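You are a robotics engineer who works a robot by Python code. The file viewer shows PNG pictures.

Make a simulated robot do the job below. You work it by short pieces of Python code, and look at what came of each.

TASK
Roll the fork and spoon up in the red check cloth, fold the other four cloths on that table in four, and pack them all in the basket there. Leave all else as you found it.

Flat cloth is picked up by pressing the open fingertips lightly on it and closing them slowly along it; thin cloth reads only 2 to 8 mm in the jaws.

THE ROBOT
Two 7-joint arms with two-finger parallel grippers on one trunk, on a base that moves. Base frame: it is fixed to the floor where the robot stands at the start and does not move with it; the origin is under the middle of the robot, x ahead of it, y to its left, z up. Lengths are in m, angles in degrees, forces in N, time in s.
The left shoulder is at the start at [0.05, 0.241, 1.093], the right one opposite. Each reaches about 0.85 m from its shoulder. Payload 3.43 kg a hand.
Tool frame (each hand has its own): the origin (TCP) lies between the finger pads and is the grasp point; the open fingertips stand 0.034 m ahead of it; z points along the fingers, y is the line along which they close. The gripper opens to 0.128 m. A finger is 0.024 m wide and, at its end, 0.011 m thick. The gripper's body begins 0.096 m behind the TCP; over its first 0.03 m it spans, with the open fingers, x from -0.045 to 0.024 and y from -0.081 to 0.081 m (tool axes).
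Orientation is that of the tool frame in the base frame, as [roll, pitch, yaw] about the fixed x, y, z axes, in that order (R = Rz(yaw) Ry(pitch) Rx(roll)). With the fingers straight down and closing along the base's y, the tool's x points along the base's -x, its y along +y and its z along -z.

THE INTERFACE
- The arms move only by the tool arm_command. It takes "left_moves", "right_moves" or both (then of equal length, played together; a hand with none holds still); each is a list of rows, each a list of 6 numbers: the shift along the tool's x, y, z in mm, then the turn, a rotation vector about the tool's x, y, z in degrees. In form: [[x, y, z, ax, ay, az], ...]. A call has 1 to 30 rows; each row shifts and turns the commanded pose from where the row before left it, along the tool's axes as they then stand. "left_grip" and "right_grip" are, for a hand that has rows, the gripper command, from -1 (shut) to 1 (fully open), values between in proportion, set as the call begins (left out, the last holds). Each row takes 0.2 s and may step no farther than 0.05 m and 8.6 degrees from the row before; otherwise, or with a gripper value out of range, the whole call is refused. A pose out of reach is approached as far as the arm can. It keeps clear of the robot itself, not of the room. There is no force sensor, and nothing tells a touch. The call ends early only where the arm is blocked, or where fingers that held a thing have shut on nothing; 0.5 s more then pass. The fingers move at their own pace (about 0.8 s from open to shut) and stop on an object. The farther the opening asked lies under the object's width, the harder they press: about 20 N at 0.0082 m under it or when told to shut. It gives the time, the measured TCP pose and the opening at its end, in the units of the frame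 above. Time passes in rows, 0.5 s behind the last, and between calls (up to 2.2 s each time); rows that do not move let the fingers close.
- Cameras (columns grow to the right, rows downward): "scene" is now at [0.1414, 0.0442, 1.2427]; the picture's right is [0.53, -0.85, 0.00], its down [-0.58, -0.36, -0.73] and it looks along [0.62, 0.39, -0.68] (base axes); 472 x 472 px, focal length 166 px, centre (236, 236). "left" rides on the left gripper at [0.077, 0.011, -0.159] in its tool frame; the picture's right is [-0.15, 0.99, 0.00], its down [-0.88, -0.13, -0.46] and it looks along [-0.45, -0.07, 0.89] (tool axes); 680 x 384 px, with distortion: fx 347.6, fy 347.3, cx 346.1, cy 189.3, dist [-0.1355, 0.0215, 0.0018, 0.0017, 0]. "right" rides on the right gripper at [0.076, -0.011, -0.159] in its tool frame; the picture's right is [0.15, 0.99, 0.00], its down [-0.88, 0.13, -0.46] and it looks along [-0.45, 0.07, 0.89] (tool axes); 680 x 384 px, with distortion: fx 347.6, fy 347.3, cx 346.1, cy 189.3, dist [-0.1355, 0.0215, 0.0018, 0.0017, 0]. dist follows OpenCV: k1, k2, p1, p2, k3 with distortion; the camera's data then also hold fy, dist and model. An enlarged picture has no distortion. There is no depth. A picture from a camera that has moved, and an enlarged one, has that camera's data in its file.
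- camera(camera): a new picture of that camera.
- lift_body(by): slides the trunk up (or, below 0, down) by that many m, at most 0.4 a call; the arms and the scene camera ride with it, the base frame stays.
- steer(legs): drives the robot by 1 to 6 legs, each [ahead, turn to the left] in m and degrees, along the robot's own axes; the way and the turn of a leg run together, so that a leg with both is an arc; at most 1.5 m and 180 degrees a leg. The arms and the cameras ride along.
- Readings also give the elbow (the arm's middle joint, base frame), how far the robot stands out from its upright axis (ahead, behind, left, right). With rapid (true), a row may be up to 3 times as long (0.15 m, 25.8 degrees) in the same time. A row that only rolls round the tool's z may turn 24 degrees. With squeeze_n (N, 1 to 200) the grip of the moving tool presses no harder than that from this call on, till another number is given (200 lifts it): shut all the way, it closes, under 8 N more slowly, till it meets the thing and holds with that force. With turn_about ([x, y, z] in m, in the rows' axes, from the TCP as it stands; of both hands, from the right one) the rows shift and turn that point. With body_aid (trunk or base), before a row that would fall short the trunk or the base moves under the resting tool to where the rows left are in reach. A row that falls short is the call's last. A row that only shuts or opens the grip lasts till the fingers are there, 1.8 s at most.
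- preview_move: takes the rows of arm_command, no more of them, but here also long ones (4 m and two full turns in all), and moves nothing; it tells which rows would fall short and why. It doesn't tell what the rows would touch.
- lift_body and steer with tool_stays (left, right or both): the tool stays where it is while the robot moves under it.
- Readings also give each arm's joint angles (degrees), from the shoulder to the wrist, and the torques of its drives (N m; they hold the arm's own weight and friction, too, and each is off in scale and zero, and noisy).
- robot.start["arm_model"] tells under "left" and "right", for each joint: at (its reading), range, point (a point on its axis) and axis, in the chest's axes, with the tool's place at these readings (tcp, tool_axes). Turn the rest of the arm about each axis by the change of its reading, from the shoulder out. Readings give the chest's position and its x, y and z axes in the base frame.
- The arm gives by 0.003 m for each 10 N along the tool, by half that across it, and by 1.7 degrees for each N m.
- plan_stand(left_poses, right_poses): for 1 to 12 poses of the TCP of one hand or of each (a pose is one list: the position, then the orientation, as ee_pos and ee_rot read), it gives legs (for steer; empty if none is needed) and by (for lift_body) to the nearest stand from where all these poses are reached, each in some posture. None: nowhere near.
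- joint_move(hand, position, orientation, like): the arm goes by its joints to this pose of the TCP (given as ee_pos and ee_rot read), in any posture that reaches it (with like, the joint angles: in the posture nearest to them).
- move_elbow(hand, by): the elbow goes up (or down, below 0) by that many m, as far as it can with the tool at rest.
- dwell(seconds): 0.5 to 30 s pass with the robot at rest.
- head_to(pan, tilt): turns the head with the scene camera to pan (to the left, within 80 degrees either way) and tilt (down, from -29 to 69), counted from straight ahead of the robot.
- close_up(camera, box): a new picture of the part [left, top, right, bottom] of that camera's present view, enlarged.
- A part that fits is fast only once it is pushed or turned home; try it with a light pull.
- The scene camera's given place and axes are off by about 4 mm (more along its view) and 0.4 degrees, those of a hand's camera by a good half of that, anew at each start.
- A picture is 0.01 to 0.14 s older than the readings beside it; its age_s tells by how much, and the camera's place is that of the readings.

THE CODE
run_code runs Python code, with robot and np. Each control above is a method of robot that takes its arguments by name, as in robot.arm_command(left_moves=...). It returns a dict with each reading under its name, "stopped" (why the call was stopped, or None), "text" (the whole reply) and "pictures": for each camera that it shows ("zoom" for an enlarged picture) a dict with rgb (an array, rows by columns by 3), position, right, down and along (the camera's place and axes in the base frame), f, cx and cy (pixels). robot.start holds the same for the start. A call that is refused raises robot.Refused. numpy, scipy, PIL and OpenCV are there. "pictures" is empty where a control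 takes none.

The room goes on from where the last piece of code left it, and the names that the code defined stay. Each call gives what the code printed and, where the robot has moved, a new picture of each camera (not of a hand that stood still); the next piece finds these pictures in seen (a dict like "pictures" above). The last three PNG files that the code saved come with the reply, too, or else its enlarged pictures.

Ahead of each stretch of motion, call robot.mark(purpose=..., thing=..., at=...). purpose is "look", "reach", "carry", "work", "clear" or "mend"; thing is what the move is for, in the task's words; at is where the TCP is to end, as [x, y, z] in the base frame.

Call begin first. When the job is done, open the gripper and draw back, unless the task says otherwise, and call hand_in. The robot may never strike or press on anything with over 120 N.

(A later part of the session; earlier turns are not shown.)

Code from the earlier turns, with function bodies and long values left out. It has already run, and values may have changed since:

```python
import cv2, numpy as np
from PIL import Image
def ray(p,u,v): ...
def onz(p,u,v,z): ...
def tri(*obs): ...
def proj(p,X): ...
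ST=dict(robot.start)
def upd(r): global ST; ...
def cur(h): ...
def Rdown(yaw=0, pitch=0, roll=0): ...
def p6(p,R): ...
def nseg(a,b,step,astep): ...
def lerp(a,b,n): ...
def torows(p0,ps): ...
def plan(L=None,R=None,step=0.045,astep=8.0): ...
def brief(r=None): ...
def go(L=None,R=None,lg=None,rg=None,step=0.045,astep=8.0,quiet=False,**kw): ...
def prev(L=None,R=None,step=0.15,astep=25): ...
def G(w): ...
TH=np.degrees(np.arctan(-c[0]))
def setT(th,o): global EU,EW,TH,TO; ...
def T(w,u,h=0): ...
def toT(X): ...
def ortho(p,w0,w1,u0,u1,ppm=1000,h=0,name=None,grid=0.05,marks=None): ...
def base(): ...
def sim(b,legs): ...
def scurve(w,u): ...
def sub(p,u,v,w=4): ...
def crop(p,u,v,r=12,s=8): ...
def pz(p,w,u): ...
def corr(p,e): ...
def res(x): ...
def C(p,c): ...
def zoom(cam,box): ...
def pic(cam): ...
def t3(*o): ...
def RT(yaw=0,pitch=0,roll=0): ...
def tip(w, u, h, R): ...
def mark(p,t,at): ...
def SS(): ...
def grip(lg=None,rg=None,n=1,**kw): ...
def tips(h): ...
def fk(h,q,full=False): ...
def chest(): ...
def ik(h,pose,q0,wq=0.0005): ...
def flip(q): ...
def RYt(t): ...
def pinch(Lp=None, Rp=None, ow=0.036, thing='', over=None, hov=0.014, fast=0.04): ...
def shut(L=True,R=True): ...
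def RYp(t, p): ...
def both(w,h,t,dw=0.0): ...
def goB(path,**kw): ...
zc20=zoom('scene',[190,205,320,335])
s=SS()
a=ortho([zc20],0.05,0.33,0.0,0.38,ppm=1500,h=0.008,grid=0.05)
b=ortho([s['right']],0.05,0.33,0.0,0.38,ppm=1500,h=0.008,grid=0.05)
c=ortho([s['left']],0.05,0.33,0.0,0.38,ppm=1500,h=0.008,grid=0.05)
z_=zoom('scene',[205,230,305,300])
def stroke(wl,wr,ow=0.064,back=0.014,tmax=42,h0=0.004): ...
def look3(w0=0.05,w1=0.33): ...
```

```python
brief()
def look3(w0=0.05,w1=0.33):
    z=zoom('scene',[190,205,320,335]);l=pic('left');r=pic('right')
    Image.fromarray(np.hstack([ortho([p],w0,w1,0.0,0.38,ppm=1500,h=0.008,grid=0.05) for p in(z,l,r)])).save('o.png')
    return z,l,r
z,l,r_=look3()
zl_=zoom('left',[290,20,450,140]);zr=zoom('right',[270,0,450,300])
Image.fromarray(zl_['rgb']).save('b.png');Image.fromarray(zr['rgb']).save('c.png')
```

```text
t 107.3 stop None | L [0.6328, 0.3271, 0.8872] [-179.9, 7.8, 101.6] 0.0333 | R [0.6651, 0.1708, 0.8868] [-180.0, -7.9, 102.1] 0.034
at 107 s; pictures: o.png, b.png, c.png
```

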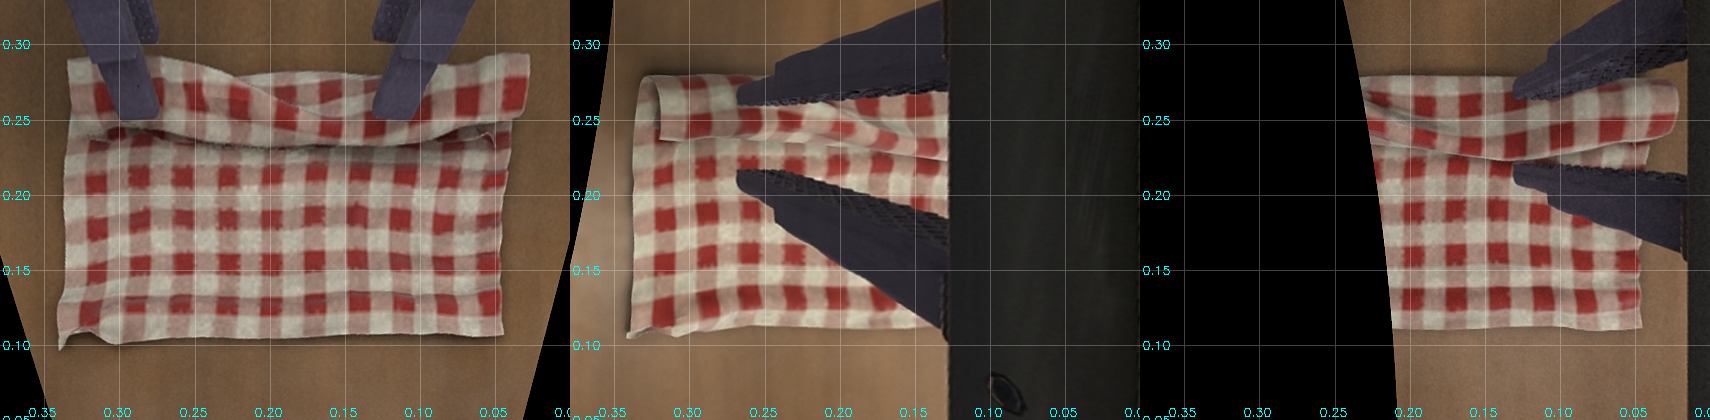

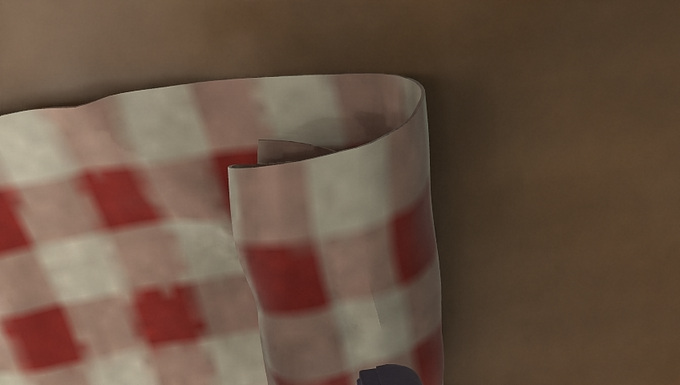

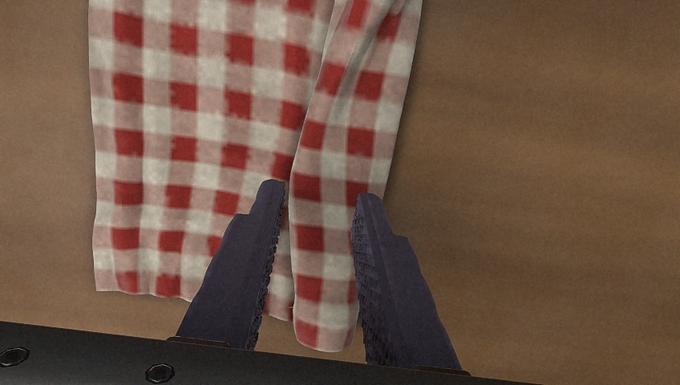

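```python
uL,uR=0.318,0.058
PL,PR=0,0
mark('reach','the back of the roll',both(0.266,0.002,0)[1])
goB([(0.262,0.048,0),(0.266,0.02,0),(0.266,0.008,0)],lg=G(0.034),rg=G(0.034),squeeze_n=20,step=[0.04,0.02,0.008])
print(tips('left'),tips('right'))
if max(tips('left')[2],tips('right')[2])<0.0095:
    goB([(0.266,0.0005,0)],step=0.005)
    print(tips('left'),tips('right'))
zl_=zoom('left',[260,60,460,220]);zr=zoom('right',[250,0,470,260])
```

```text
t 108.9 stop None | L [0.6525, 0.3666, 0.8413] [179.9, 0.1, 101.6] 0.0333 | R [0.7062, 0.1108, 0.8419] [179.9, 0.2, 101.6] 0.034
[0.2666 0.3187 0.0068] [0.2667 0.0572 0.0074]
t 109.8 stop None | L [0.6522, 0.3646, 0.8369] [179.9, -0.3, 102.2] 0.0331 | R [0.7051, 0.1114, 0.8367] [179.8, 0.1, 102.1] 0.034
[0.2659 0.317  0.0024] [0.2658 0.0581 0.0022]
at 110 s; pictures: scene, right, left, 152_zoom.png, 153_zoom.png
```

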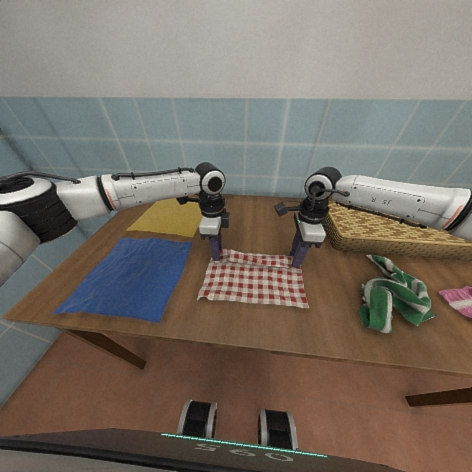

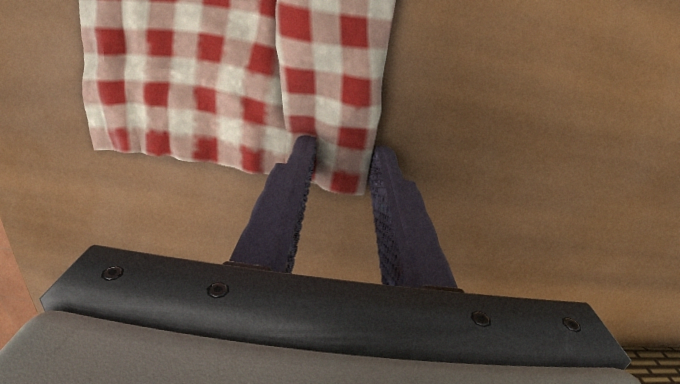

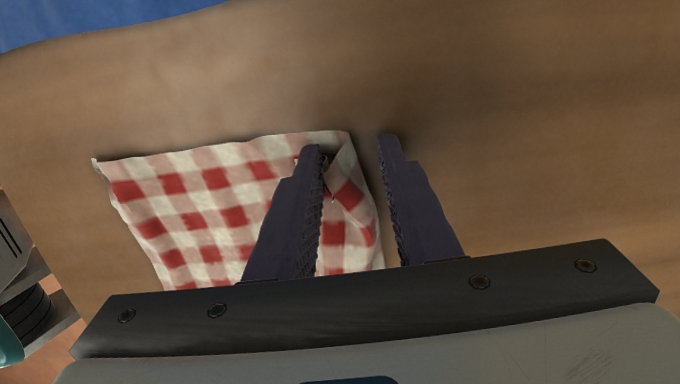

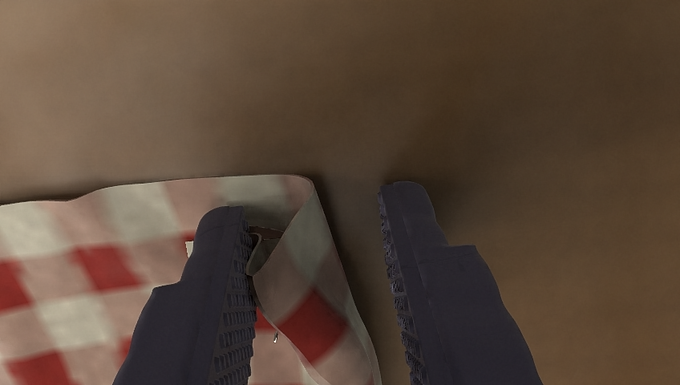

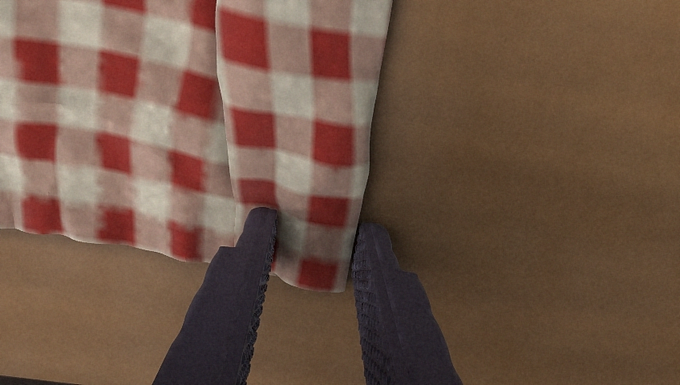

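```python
shut()
zl_=zoom('left',[260,60,460,220]);zr=zoom('right',[250,0,470,260]);z_=zoom('scene',[200,220,310,330])
```

```text
t 112.6 stop None | L [0.6521, 0.3648, 0.8368] [179.9, 0.0, 102.4] 0.0087 | R [0.7051, 0.1114, 0.8366] [-179.9, 0.0, 102.1] 0.0023
at 113 s; pictures: scene, right, left, 156_zoom.png, 157_zoom.png, 158_zoom.png
```

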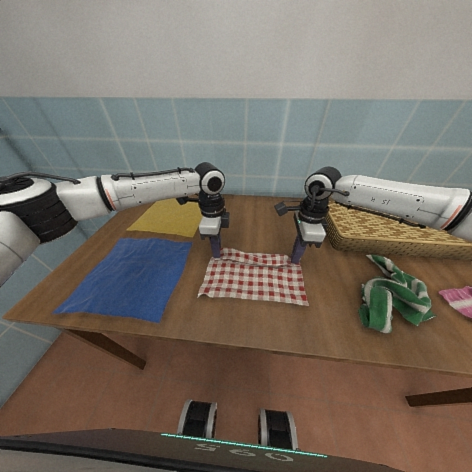

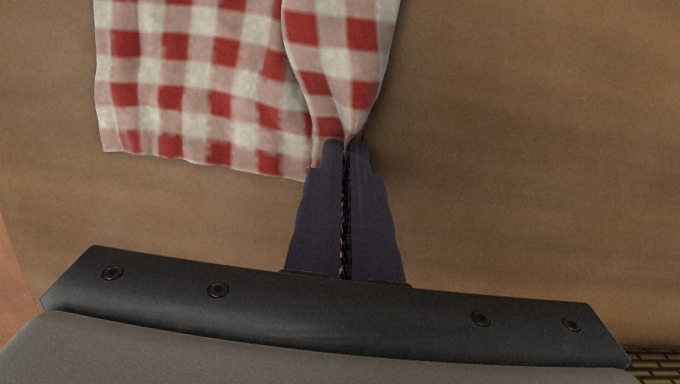

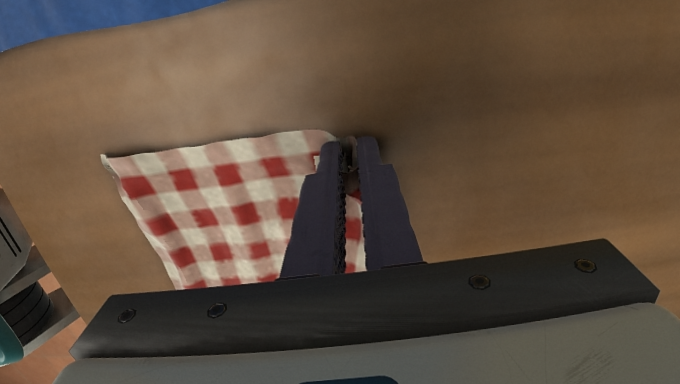

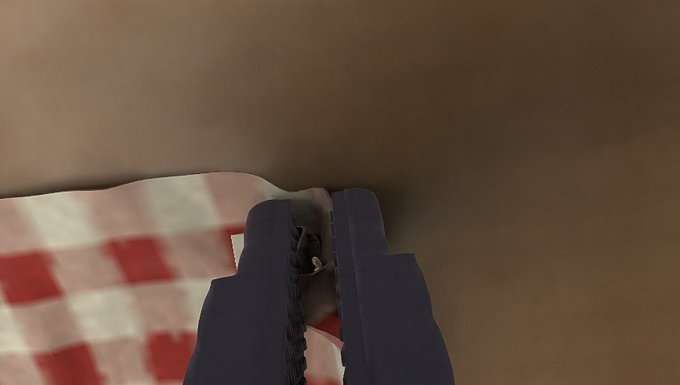

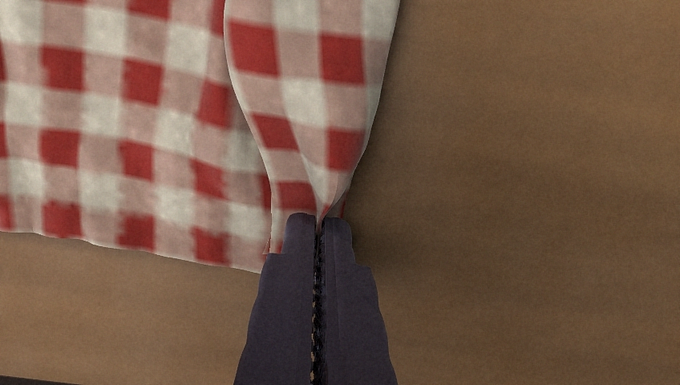

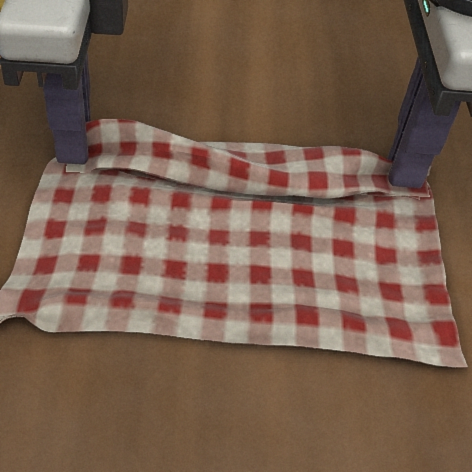

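```python
mark('work','roll the fork and spoon in the red check cloth',both(0.205,0.012,40)[1])
goB([(0.260,0.015,6),(0.246,0.030,16),(0.230,0.034,25)],lg=-1,rg=-1,squeeze_n=20,step=0.010)
zl_=zoom('left',[240,60,460,220]);zr=zoom('right',[230,0,470,240]);z_=zoom('scene',[200,220,310,330])
```

```text
t 114.7 stop None | L [0.6034, 0.356, 0.8643] [155.2, -0.3, 101.7] 0.0034 | R [0.6571, 0.1007, 0.864] [155.1, -0.2, 101.9] 0.0023
at 115 s; pictures: scene, right, left, 161_zoom.png, 162_zoom.png, 163_zoom.png
```

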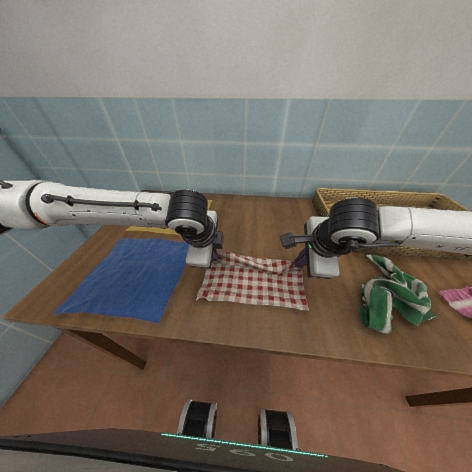

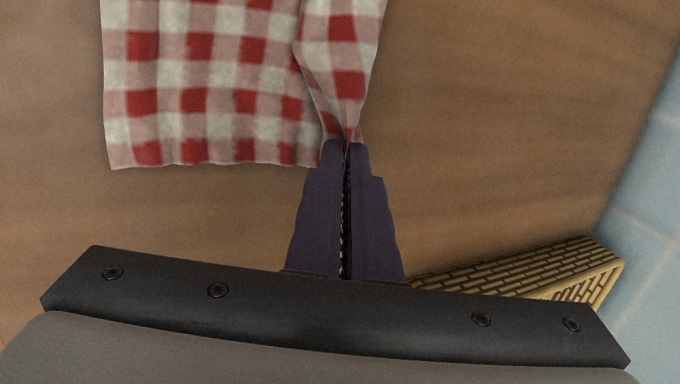

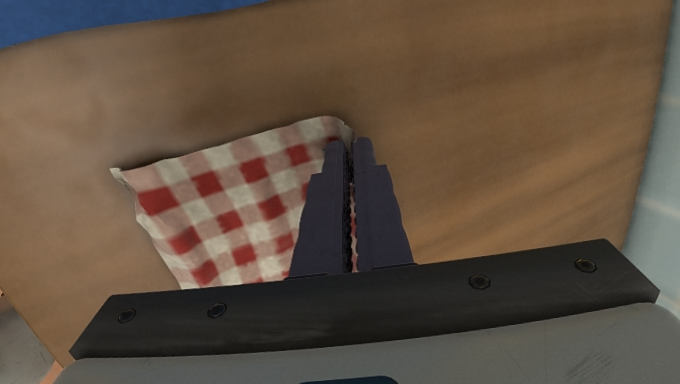

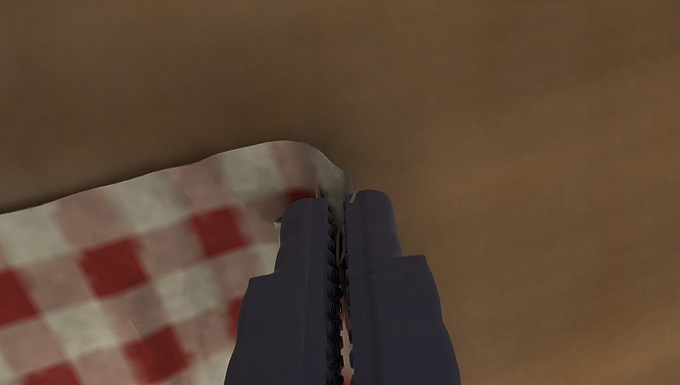

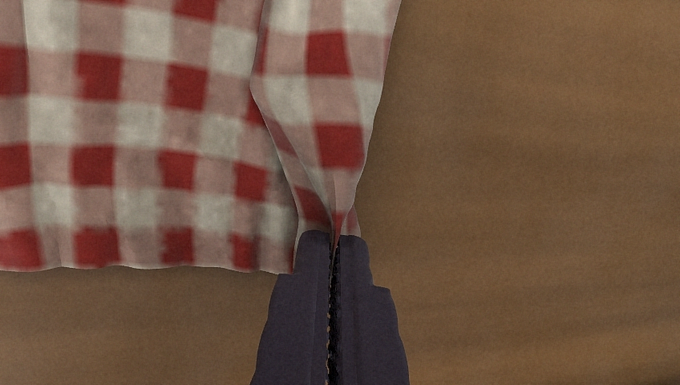

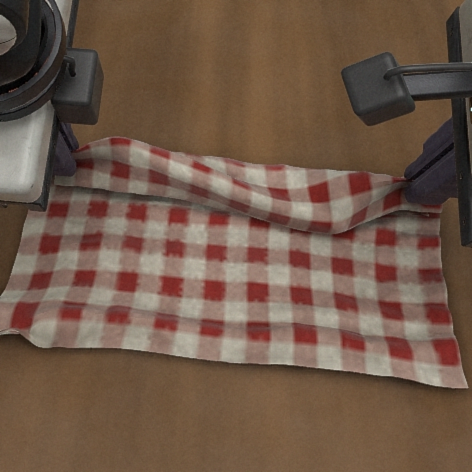

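```python
path=[(0.216,0.038,38),(0.202,0.032,50),(0.196,0.020,55)]
P=[both(*p) for p in path];prev(L=[p[0] for p in P],R=[p[1] for p in P])
goB(path,step=0.010)
print(ST['left_joint angles'],ST['right_joint angles'])
zl_=zoom('left',[200,60,460,240]);zr=zoom('right',[200,0,470,240]);z_=zoom('scene',[200,220,310,330])
```

```text
every row is in reach
t 119.2 stop None | L [0.5562, 0.346, 0.84] [124.9, 0.1, 101.7] 0.0034 | R [0.6087, 0.0918, 0.8396] [124.7, 0.3, 101.7] 0.0023
[86.3, 30.1, -115.9, 136.8, 16.0, -96.0, 24.5] [101.8, 31.9, -134.1, 141.8, -163.8, 90.2, 38.1]
at 119 s; pictures: scene, right, left, 167_zoom.png, 168_zoom.png, 169_zoom.png
```

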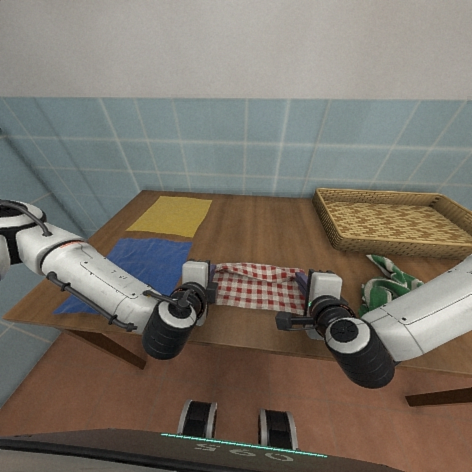

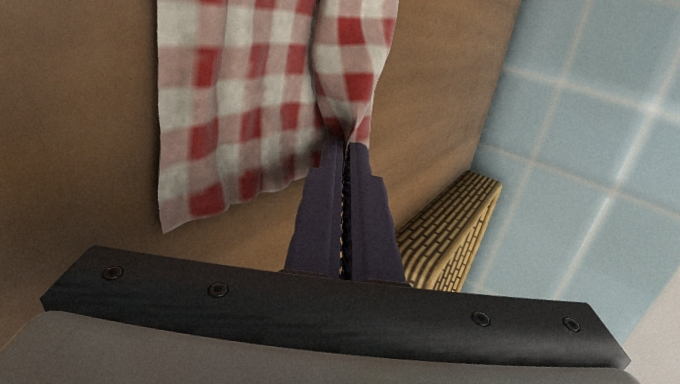

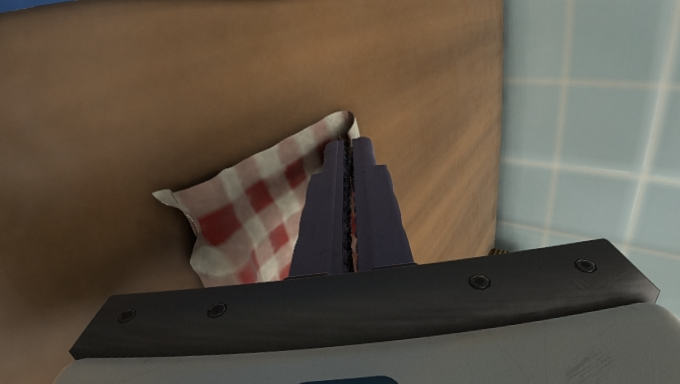

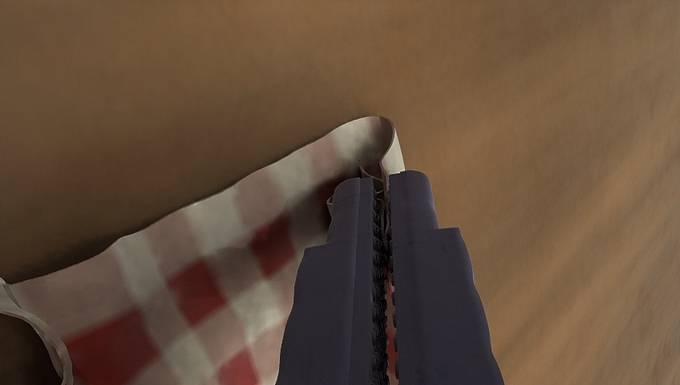

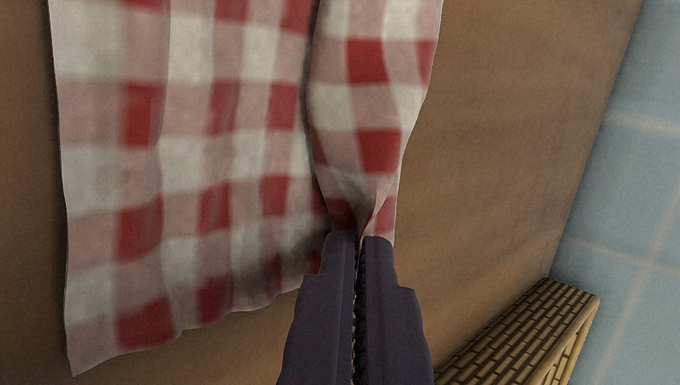

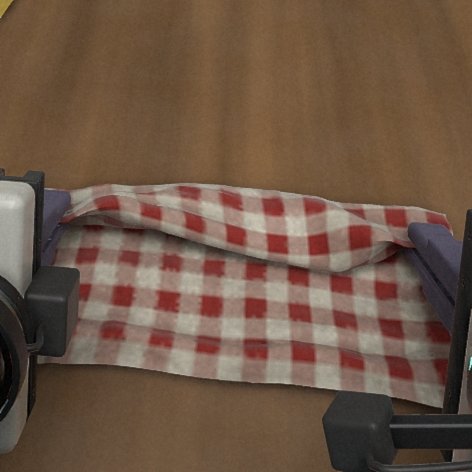

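```python
mark('work','roll the fork and spoon in the red check cloth',both(0.215,0.05,0)[1])
goB([(0.195,0.019,52),(0.193,0.018,47),(0.181,0.024,38),(0.176,0.042,25),(0.210,0.052,0)],lg=G(0.020),rg=G(0.020),step=[0.01,0.01,0.010,0.012,0.02])
z,l,r_=look3(0.05,0.3)
z_=zoom('scene',[200,220,310,330]);Image.fromarray(z_['rgb']).save('a.png')
zl_=zoom('left',[260,60,460,220]);zr=zoom('right',[250,0,470,260])
Image.fromarray(np.hstack([zl_['rgb'],zr['rgb']])).save('b.png')
```

```text
t 122.0 stop None | L [0.5971, 0.3544, 0.8859] [179.8, 0.1, 101.6] 0.0203 | R [0.6511, 0.1, 0.8868] [-179.8, -0.1, 101.8] 0.0203
at 122 s; pictures: scene, right, left, o.png, a.png, b.png
```

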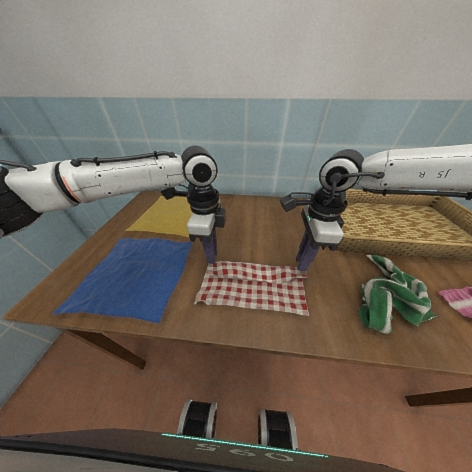

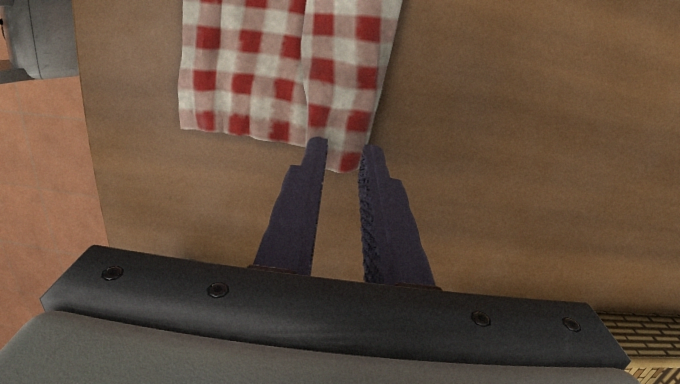

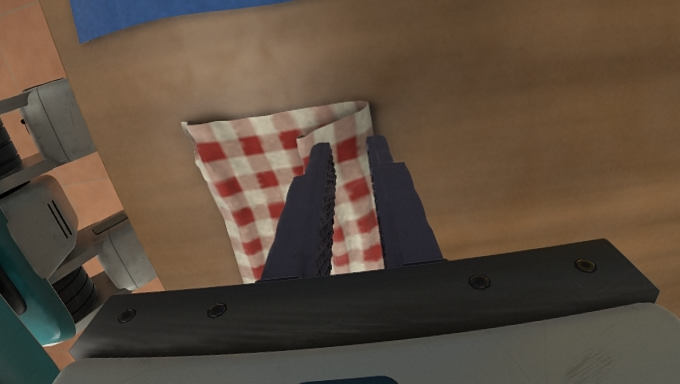

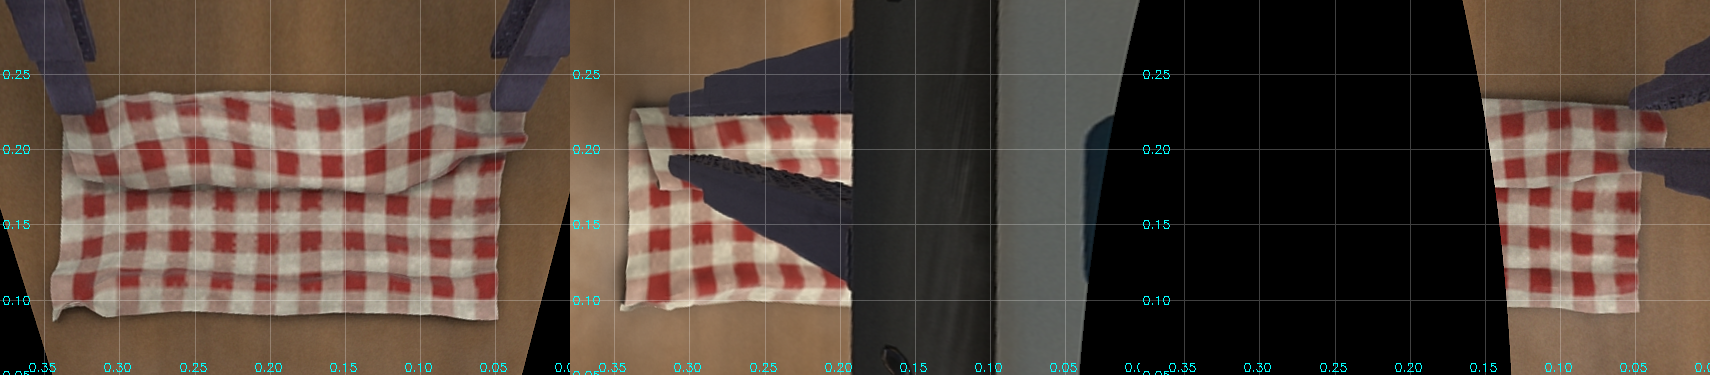

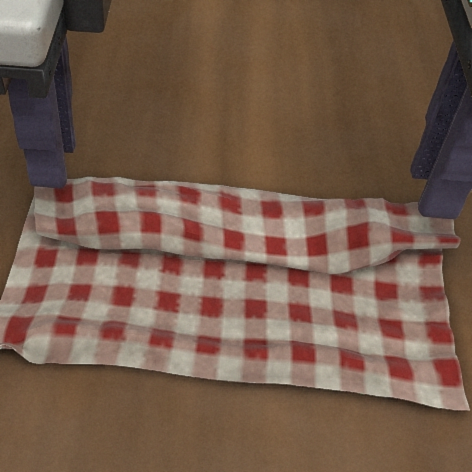

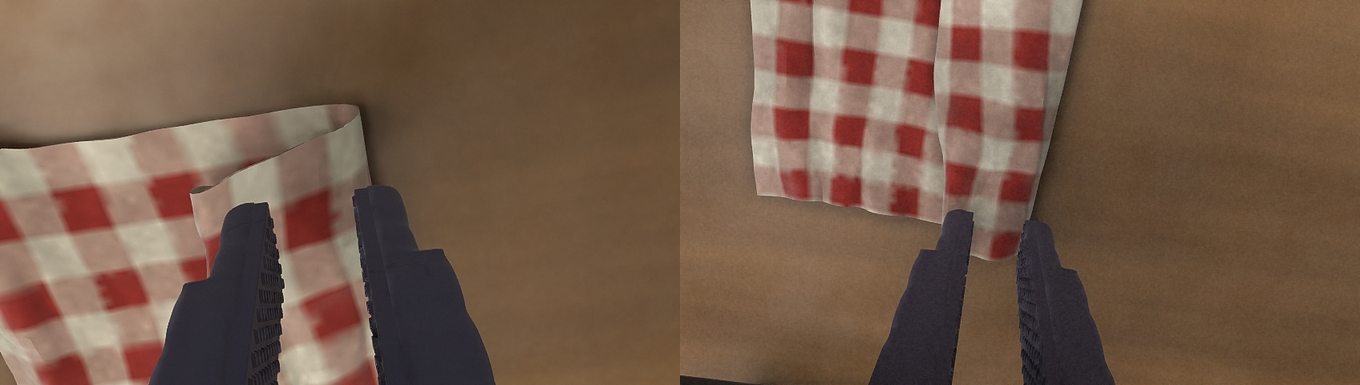

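```python
mark('reach','the back of the roll',both(0.215,0.002,0)[1])
r=upd(robot.steer(legs=[[-0.09,0]],tool_stays='both'));brief();print(toT([*base()[:2],0]),base()[2]-TH)
uL,uR=0.314,0.064
goB([(0.217,0.035,0),(0.217,0.018,0),(0.217,0.007,0)],lg=G(0.034),rg=G(0.034),squeeze_n=20,step=[0.012,0.012,0.008])
print(tips('left'),tips('right'))
if max(tips('left')[2],tips('right')[2])<0.0085:
    goB([(0.217,0.0005,0)],step=0.005)
    print(tips('left'),tips('right'))
    shut()
zl_=zoom('left',[260,60,460,220]);zr=zoom('right',[250,0,470,260]);z_=zoom('scene',[200,205,310,315])
```

```text
t 124.7 stop None | L [0.5972, 0.354, 0.8866] [179.9, 0.1, 101.7] 0.0203 | R [0.651, 0.0996, 0.8867] [-179.9, -0.1, 101.8] 0.0203
[-0.3567  0.2052 -0.8005] 0.9657329936524626
t 126.3 stop None | L [0.605, 0.3518, 0.842] [179.9, 0.2, 101.7] 0.0344 | R [0.6562, 0.1074, 0.8415] [-179.9, -0.1, 101.8] 0.0344
[0.217  0.3139 0.0075] [0.2169 0.0643 0.007 ]
t 127.2 stop None | L [0.6052, 0.3515, 0.8368] [-180.0, -0.3, 101.8] 0.0344 | R [0.656, 0.1066, 0.8361] [-179.9, -0.1, 101.8] 0.0342
[0.2171 0.3138 0.0023] [0.2166 0.0636 0.0016]
t 129.9 stop None | L [0.6049, 0.3513, 0.8372] [179.7, 0.0, 101.9] 0.008 | R [0.6557, 0.1066, 0.8362] [180.0, -0.1, 101.8] 0.0086
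at 130 s; pictures: scene, right, left, 183_zoom.png, 184_zoom.png, 185_zoom.png
```

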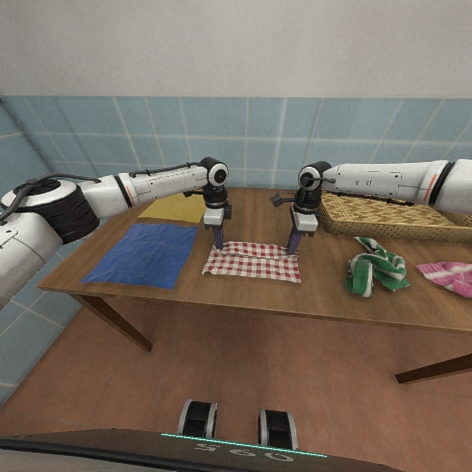

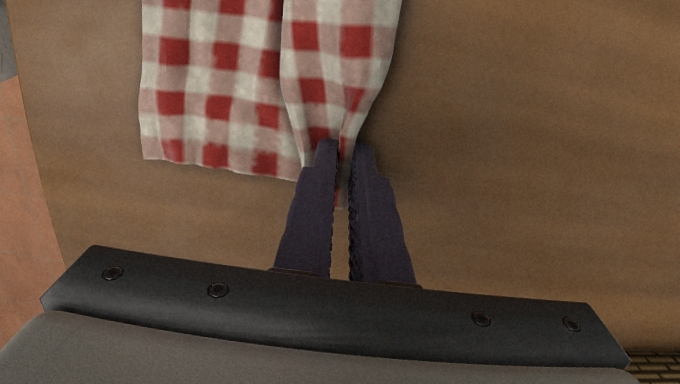

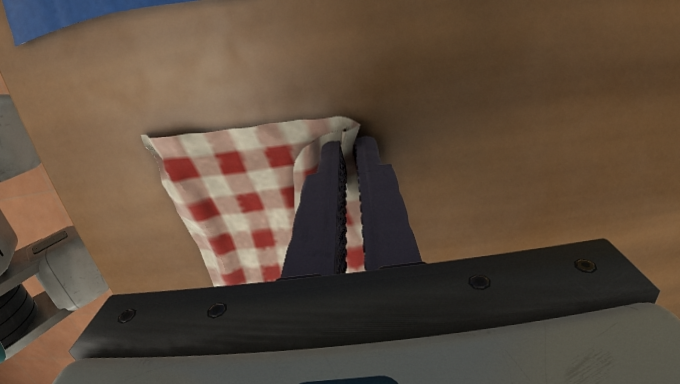

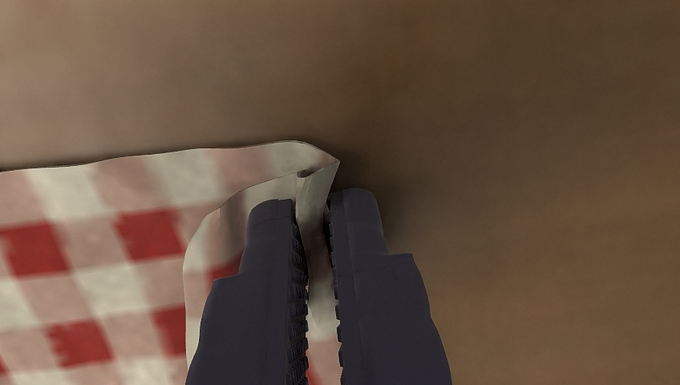

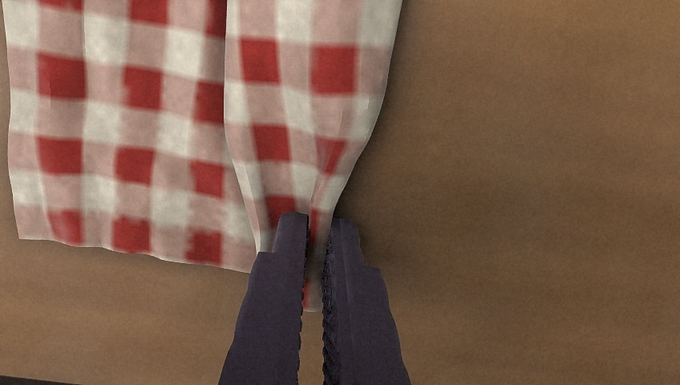

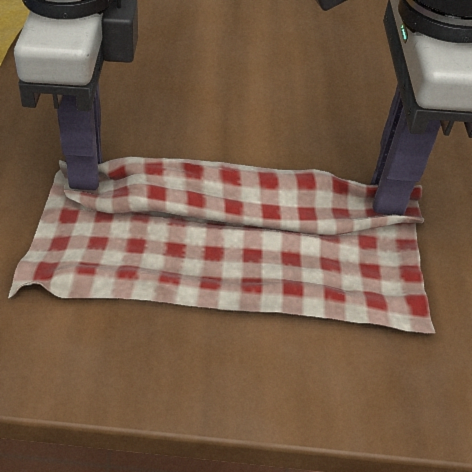

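```python
path=[(0.212,0.016,6),(0.200,0.033,16),(0.184,0.041,26),(0.166,0.040,38),(0.151,0.031,48),(0.144,0.019,52)]
P=[both(*p) for p in path];prev(L=[p[0] for p in P],R=[p[1] for p in P])
mark('work','roll the fork and spoon in the red check cloth',P[-1][1])
goB(path,lg=-1,rg=-1,squeeze_n=20,step=0.010)
print(ST['left_joint angles'],ST['right_joint angles'])
zl_=zoom('left',[200,60,460,240]);zr=zoom('right',[200,0,470,240]);z_=zoom('scene',[200,205,310,315])
```

```text
every row is in reach
t 133.6 stop None | L [0.5071, 0.3311, 0.8386] [128.4, 0.0, 101.9] 0.0067 | R [0.5596, 0.087, 0.8393] [127.9, 0.4, 101.9] 0.008
[87.4, 31.7, -111.4, 129.6, 22.7, -87.5, 18.3] [104.2, 33.2, -130.5, 134.1, -156.6, 79.7, 31.5]
at 134 s; pictures: scene, right, left, 189_zoom.png, 190_zoom.png, 191_zoom.png
```

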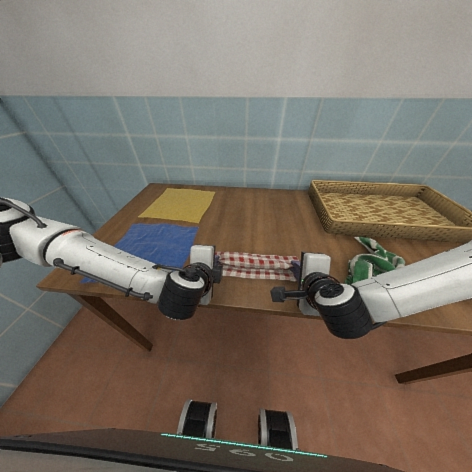

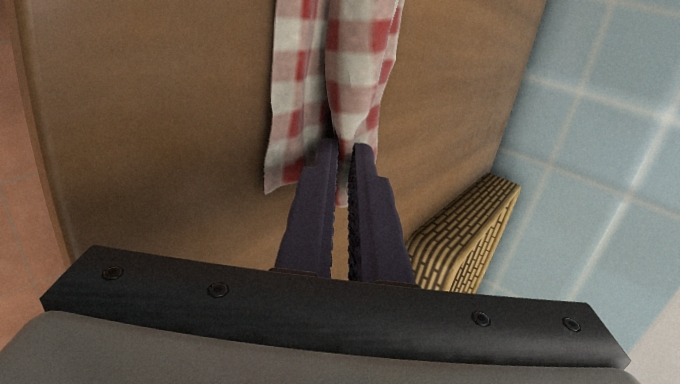

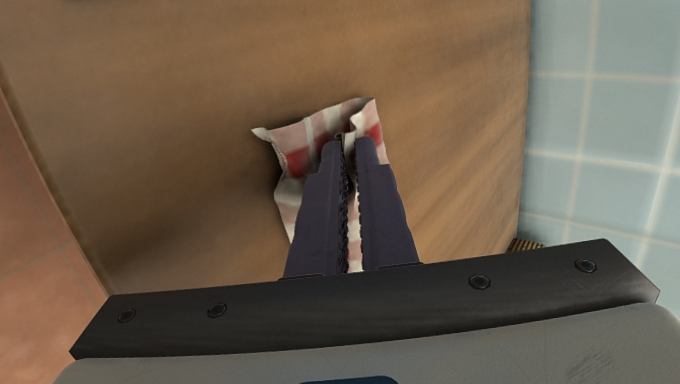

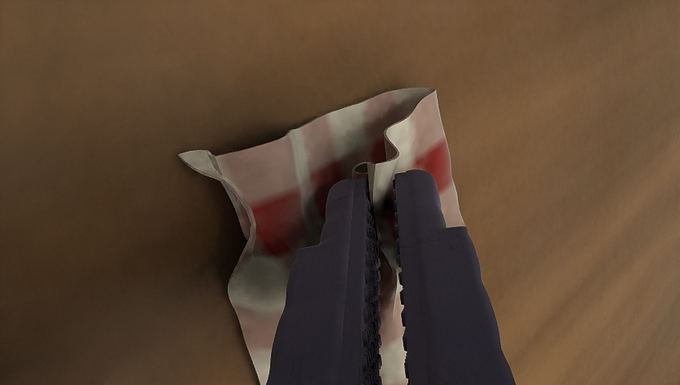

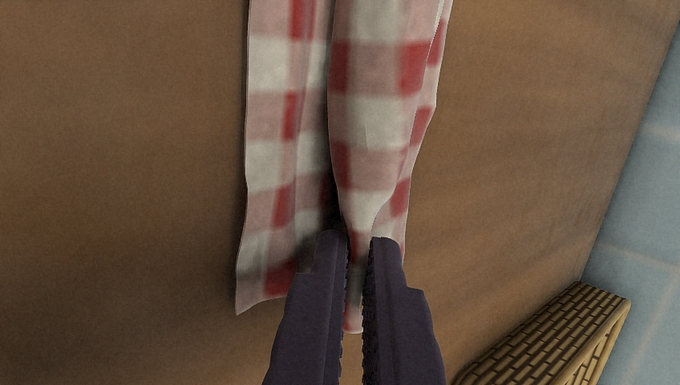

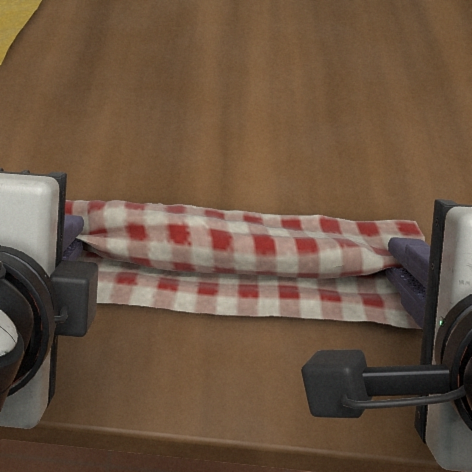

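```python
mark('work','roll the fork and spoon in the red check cloth',both(0.17,0.05,0)[1])
goB([(0.142,0.019,50),(0.140,0.018,46),(0.128,0.024,38),(0.124,0.042,25),(0.165,0.052,0)],lg=G(0.022),rg=G(0.022),step=[0.01,0.01,0.010,0.012,0.02])
z,l,r_=look3(0.03,0.28)
z_=zoom('scene',[200,205,310,315]);Image.fromarray(z_['rgb']).save('a.png')
zl_=zoom('left',[260,60,460,220]);zr=zoom('right',[250,0,470,260])
Image.fromarray(np.hstack([zl_['rgb'],zr['rgb']])).save('b.png')
```

```text
t 136.4 stop None | L [0.5545, 0.3414, 0.8859] [180.0, 0.0, 101.9] 0.0217 | R [0.6049, 0.0965, 0.8866] [-179.8, -0.3, 101.8] 0.022
at 136 s; pictures: scene, right, left, o.png, a.png, b.png
```

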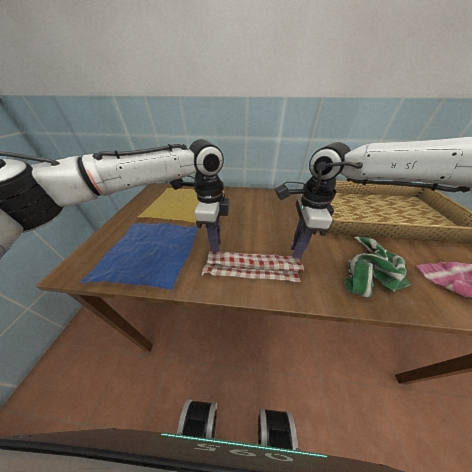

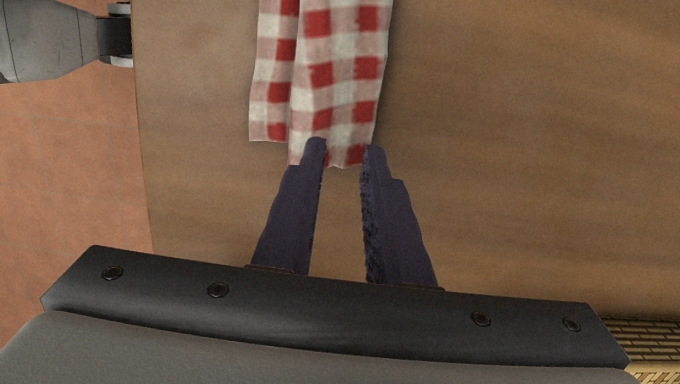

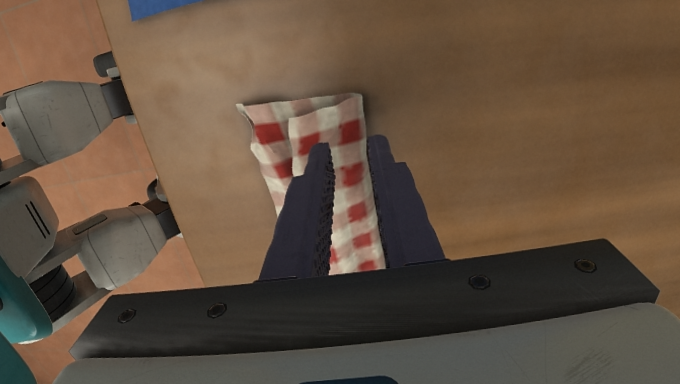

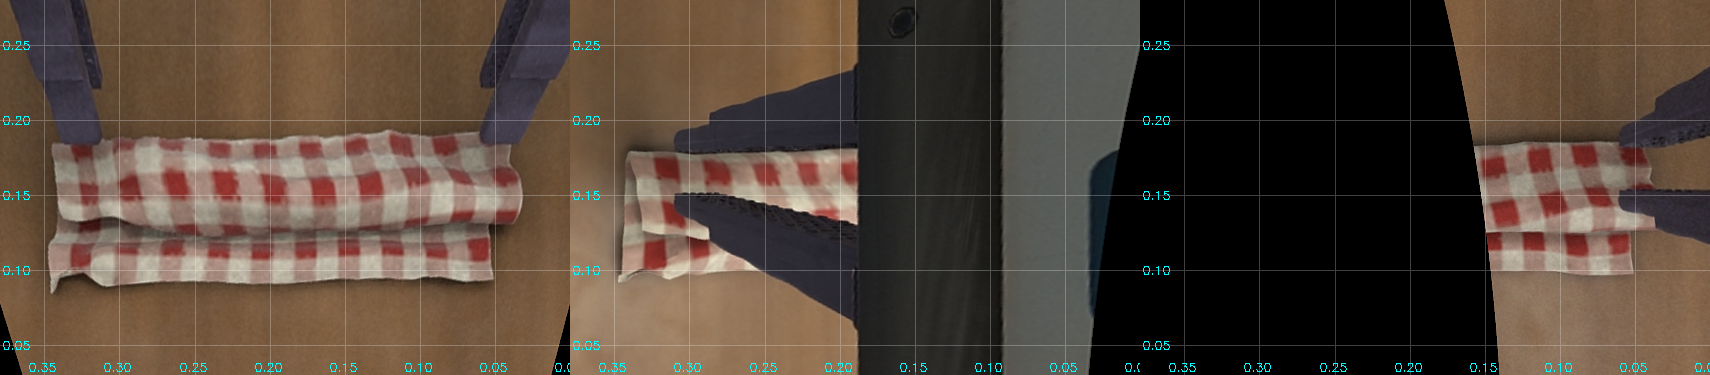

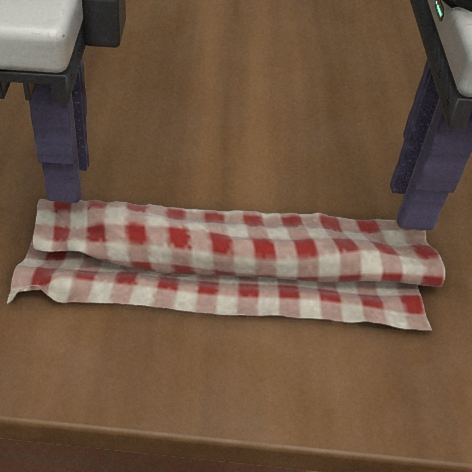

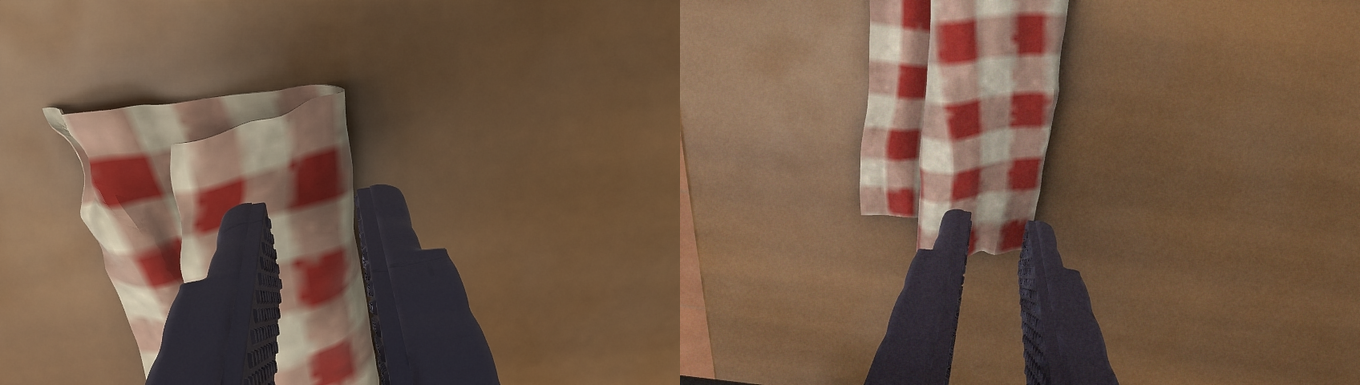

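```python
uL,uR=0.318,0.066
mark('reach','the back of the roll',both(0.168,0.002,0)[1])
goB([(0.168,0.035,0,-0.003),(0.169,0.018,0,-0.003),(0.169,0.008,0,-0.003)],lg=G(0.034),rg=G(0.034),squeeze_n=20,step=[0.012,0.012,0.008])
print(tips('left'),tips('right'))
if max(tips('left')[2],tips('right')[2])<0.0098:
    goB([(0.169,0.001,0,-0.003)],step=0.005)
    print(tips('left'),tips('right'))
    shut()
zl_=zoom('left',[260,60,460,220]);zr=zoom('right',[250,0,470,260]);z_=zoom('scene',[200,205,310,315])
```

```text
t 138.0 stop None | L [0.5544, 0.3457, 0.8427] [180.0, 0.0, 101.9] 0.0336 | R [0.609, 0.0991, 0.8423] [179.7, 0.2, 101.8] 0.034
[0.1662 0.3184 0.0082] [0.1692 0.0657 0.0078]
t 138.8 stop None | L [0.5544, 0.3456, 0.8373] [179.9, 0.0, 101.9] 0.0336 | R [0.6092, 0.0991, 0.837] [-179.7, -0.3, 101.8] 0.034
[0.1662 0.3183 0.0028] [0.1691 0.066  0.0025]
t 141.1 stop None | L [0.5543, 0.3447, 0.8373] [179.9, 0.0, 101.6] 0.008 | R [0.6091, 0.0996, 0.8371] [-179.7, -0.2, 101.8] 0.0093
at 141 s; pictures: scene, right, left, 204_zoom.png, 205_zoom.png, 206_zoom.png
```

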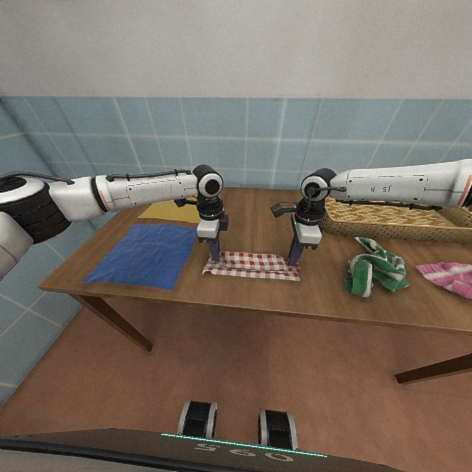

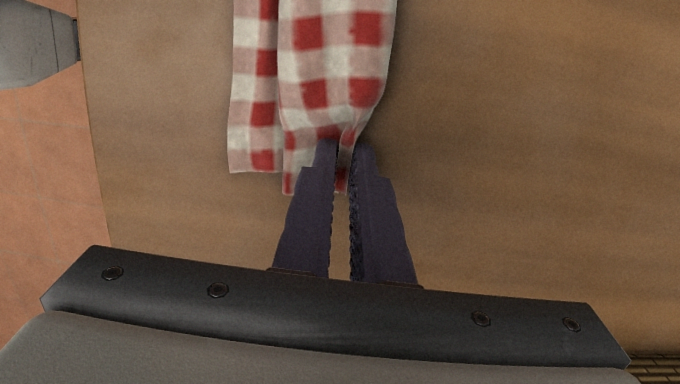

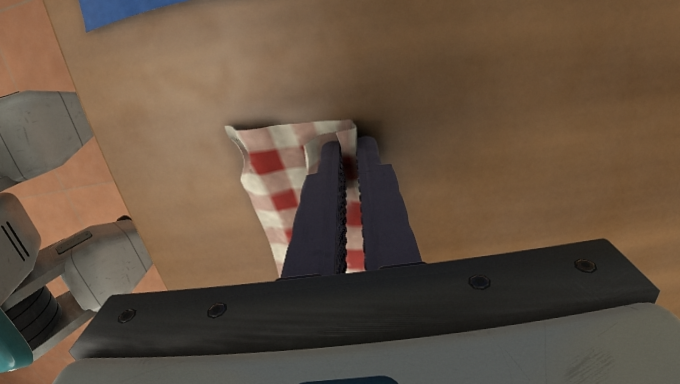

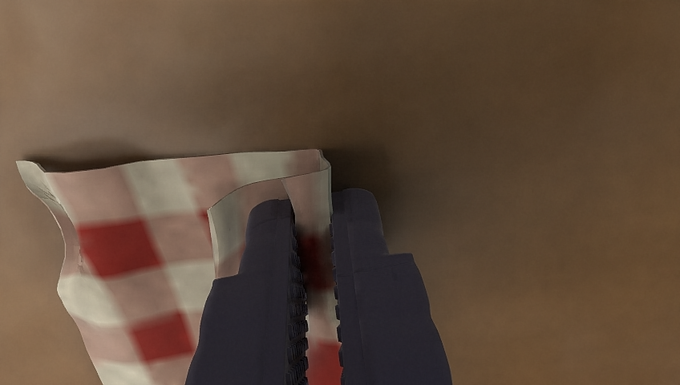

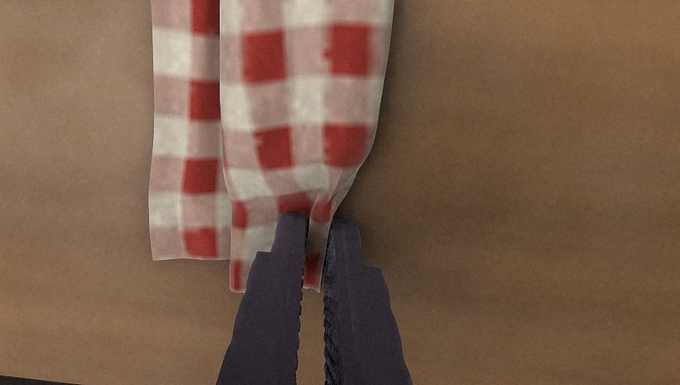

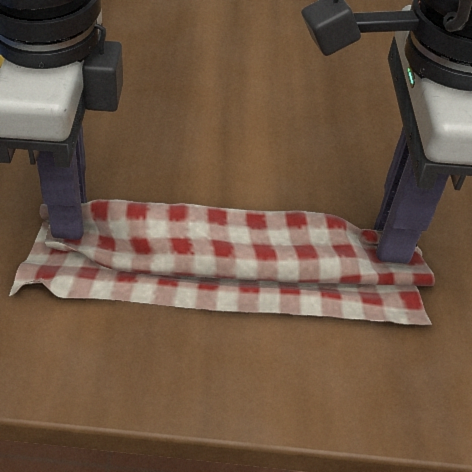

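```python
path=[(0.164,0.017,6),(0.152,0.034,15),(0.136,0.042,24),(0.118,0.040,34),(0.104,0.031,42),(0.098,0.018,46)]
P=[both(*p) for p in path];prev(L=[p[0] for p in P],R=[p[1] for p in P])
mark('work','roll the fork and spoon in the red check cloth',P[-1][1])
goB(path,lg=-1,rg=-1,squeeze_n=20,step=0.010)
print(ST['left_joint angles'],ST['right_joint angles'])
zl_=zoom('left',[200,60,460,240]);zr=zoom('right',[200,0,470,240]);z_=zoom('scene',[200,215,310,325])
```

```text
every row is in reach
t 144.9 stop None | L [0.4642, 0.3265, 0.8407] [134.3, -0.2, 101.9] 0.003 | R [0.5153, 0.0789, 0.8402] [134.1, -0.1, 102.1] 0.0032
[90.2, 32.1, -111.0, 136.1, 31.0, -90.3, 20.5] [110.5, 30.9, -133.0, 140.7, -148.3, 78.5, 36.2]
at 145 s; pictures: scene, right, left, 210_zoom.png, 211_zoom.png, 212_zoom.png
```

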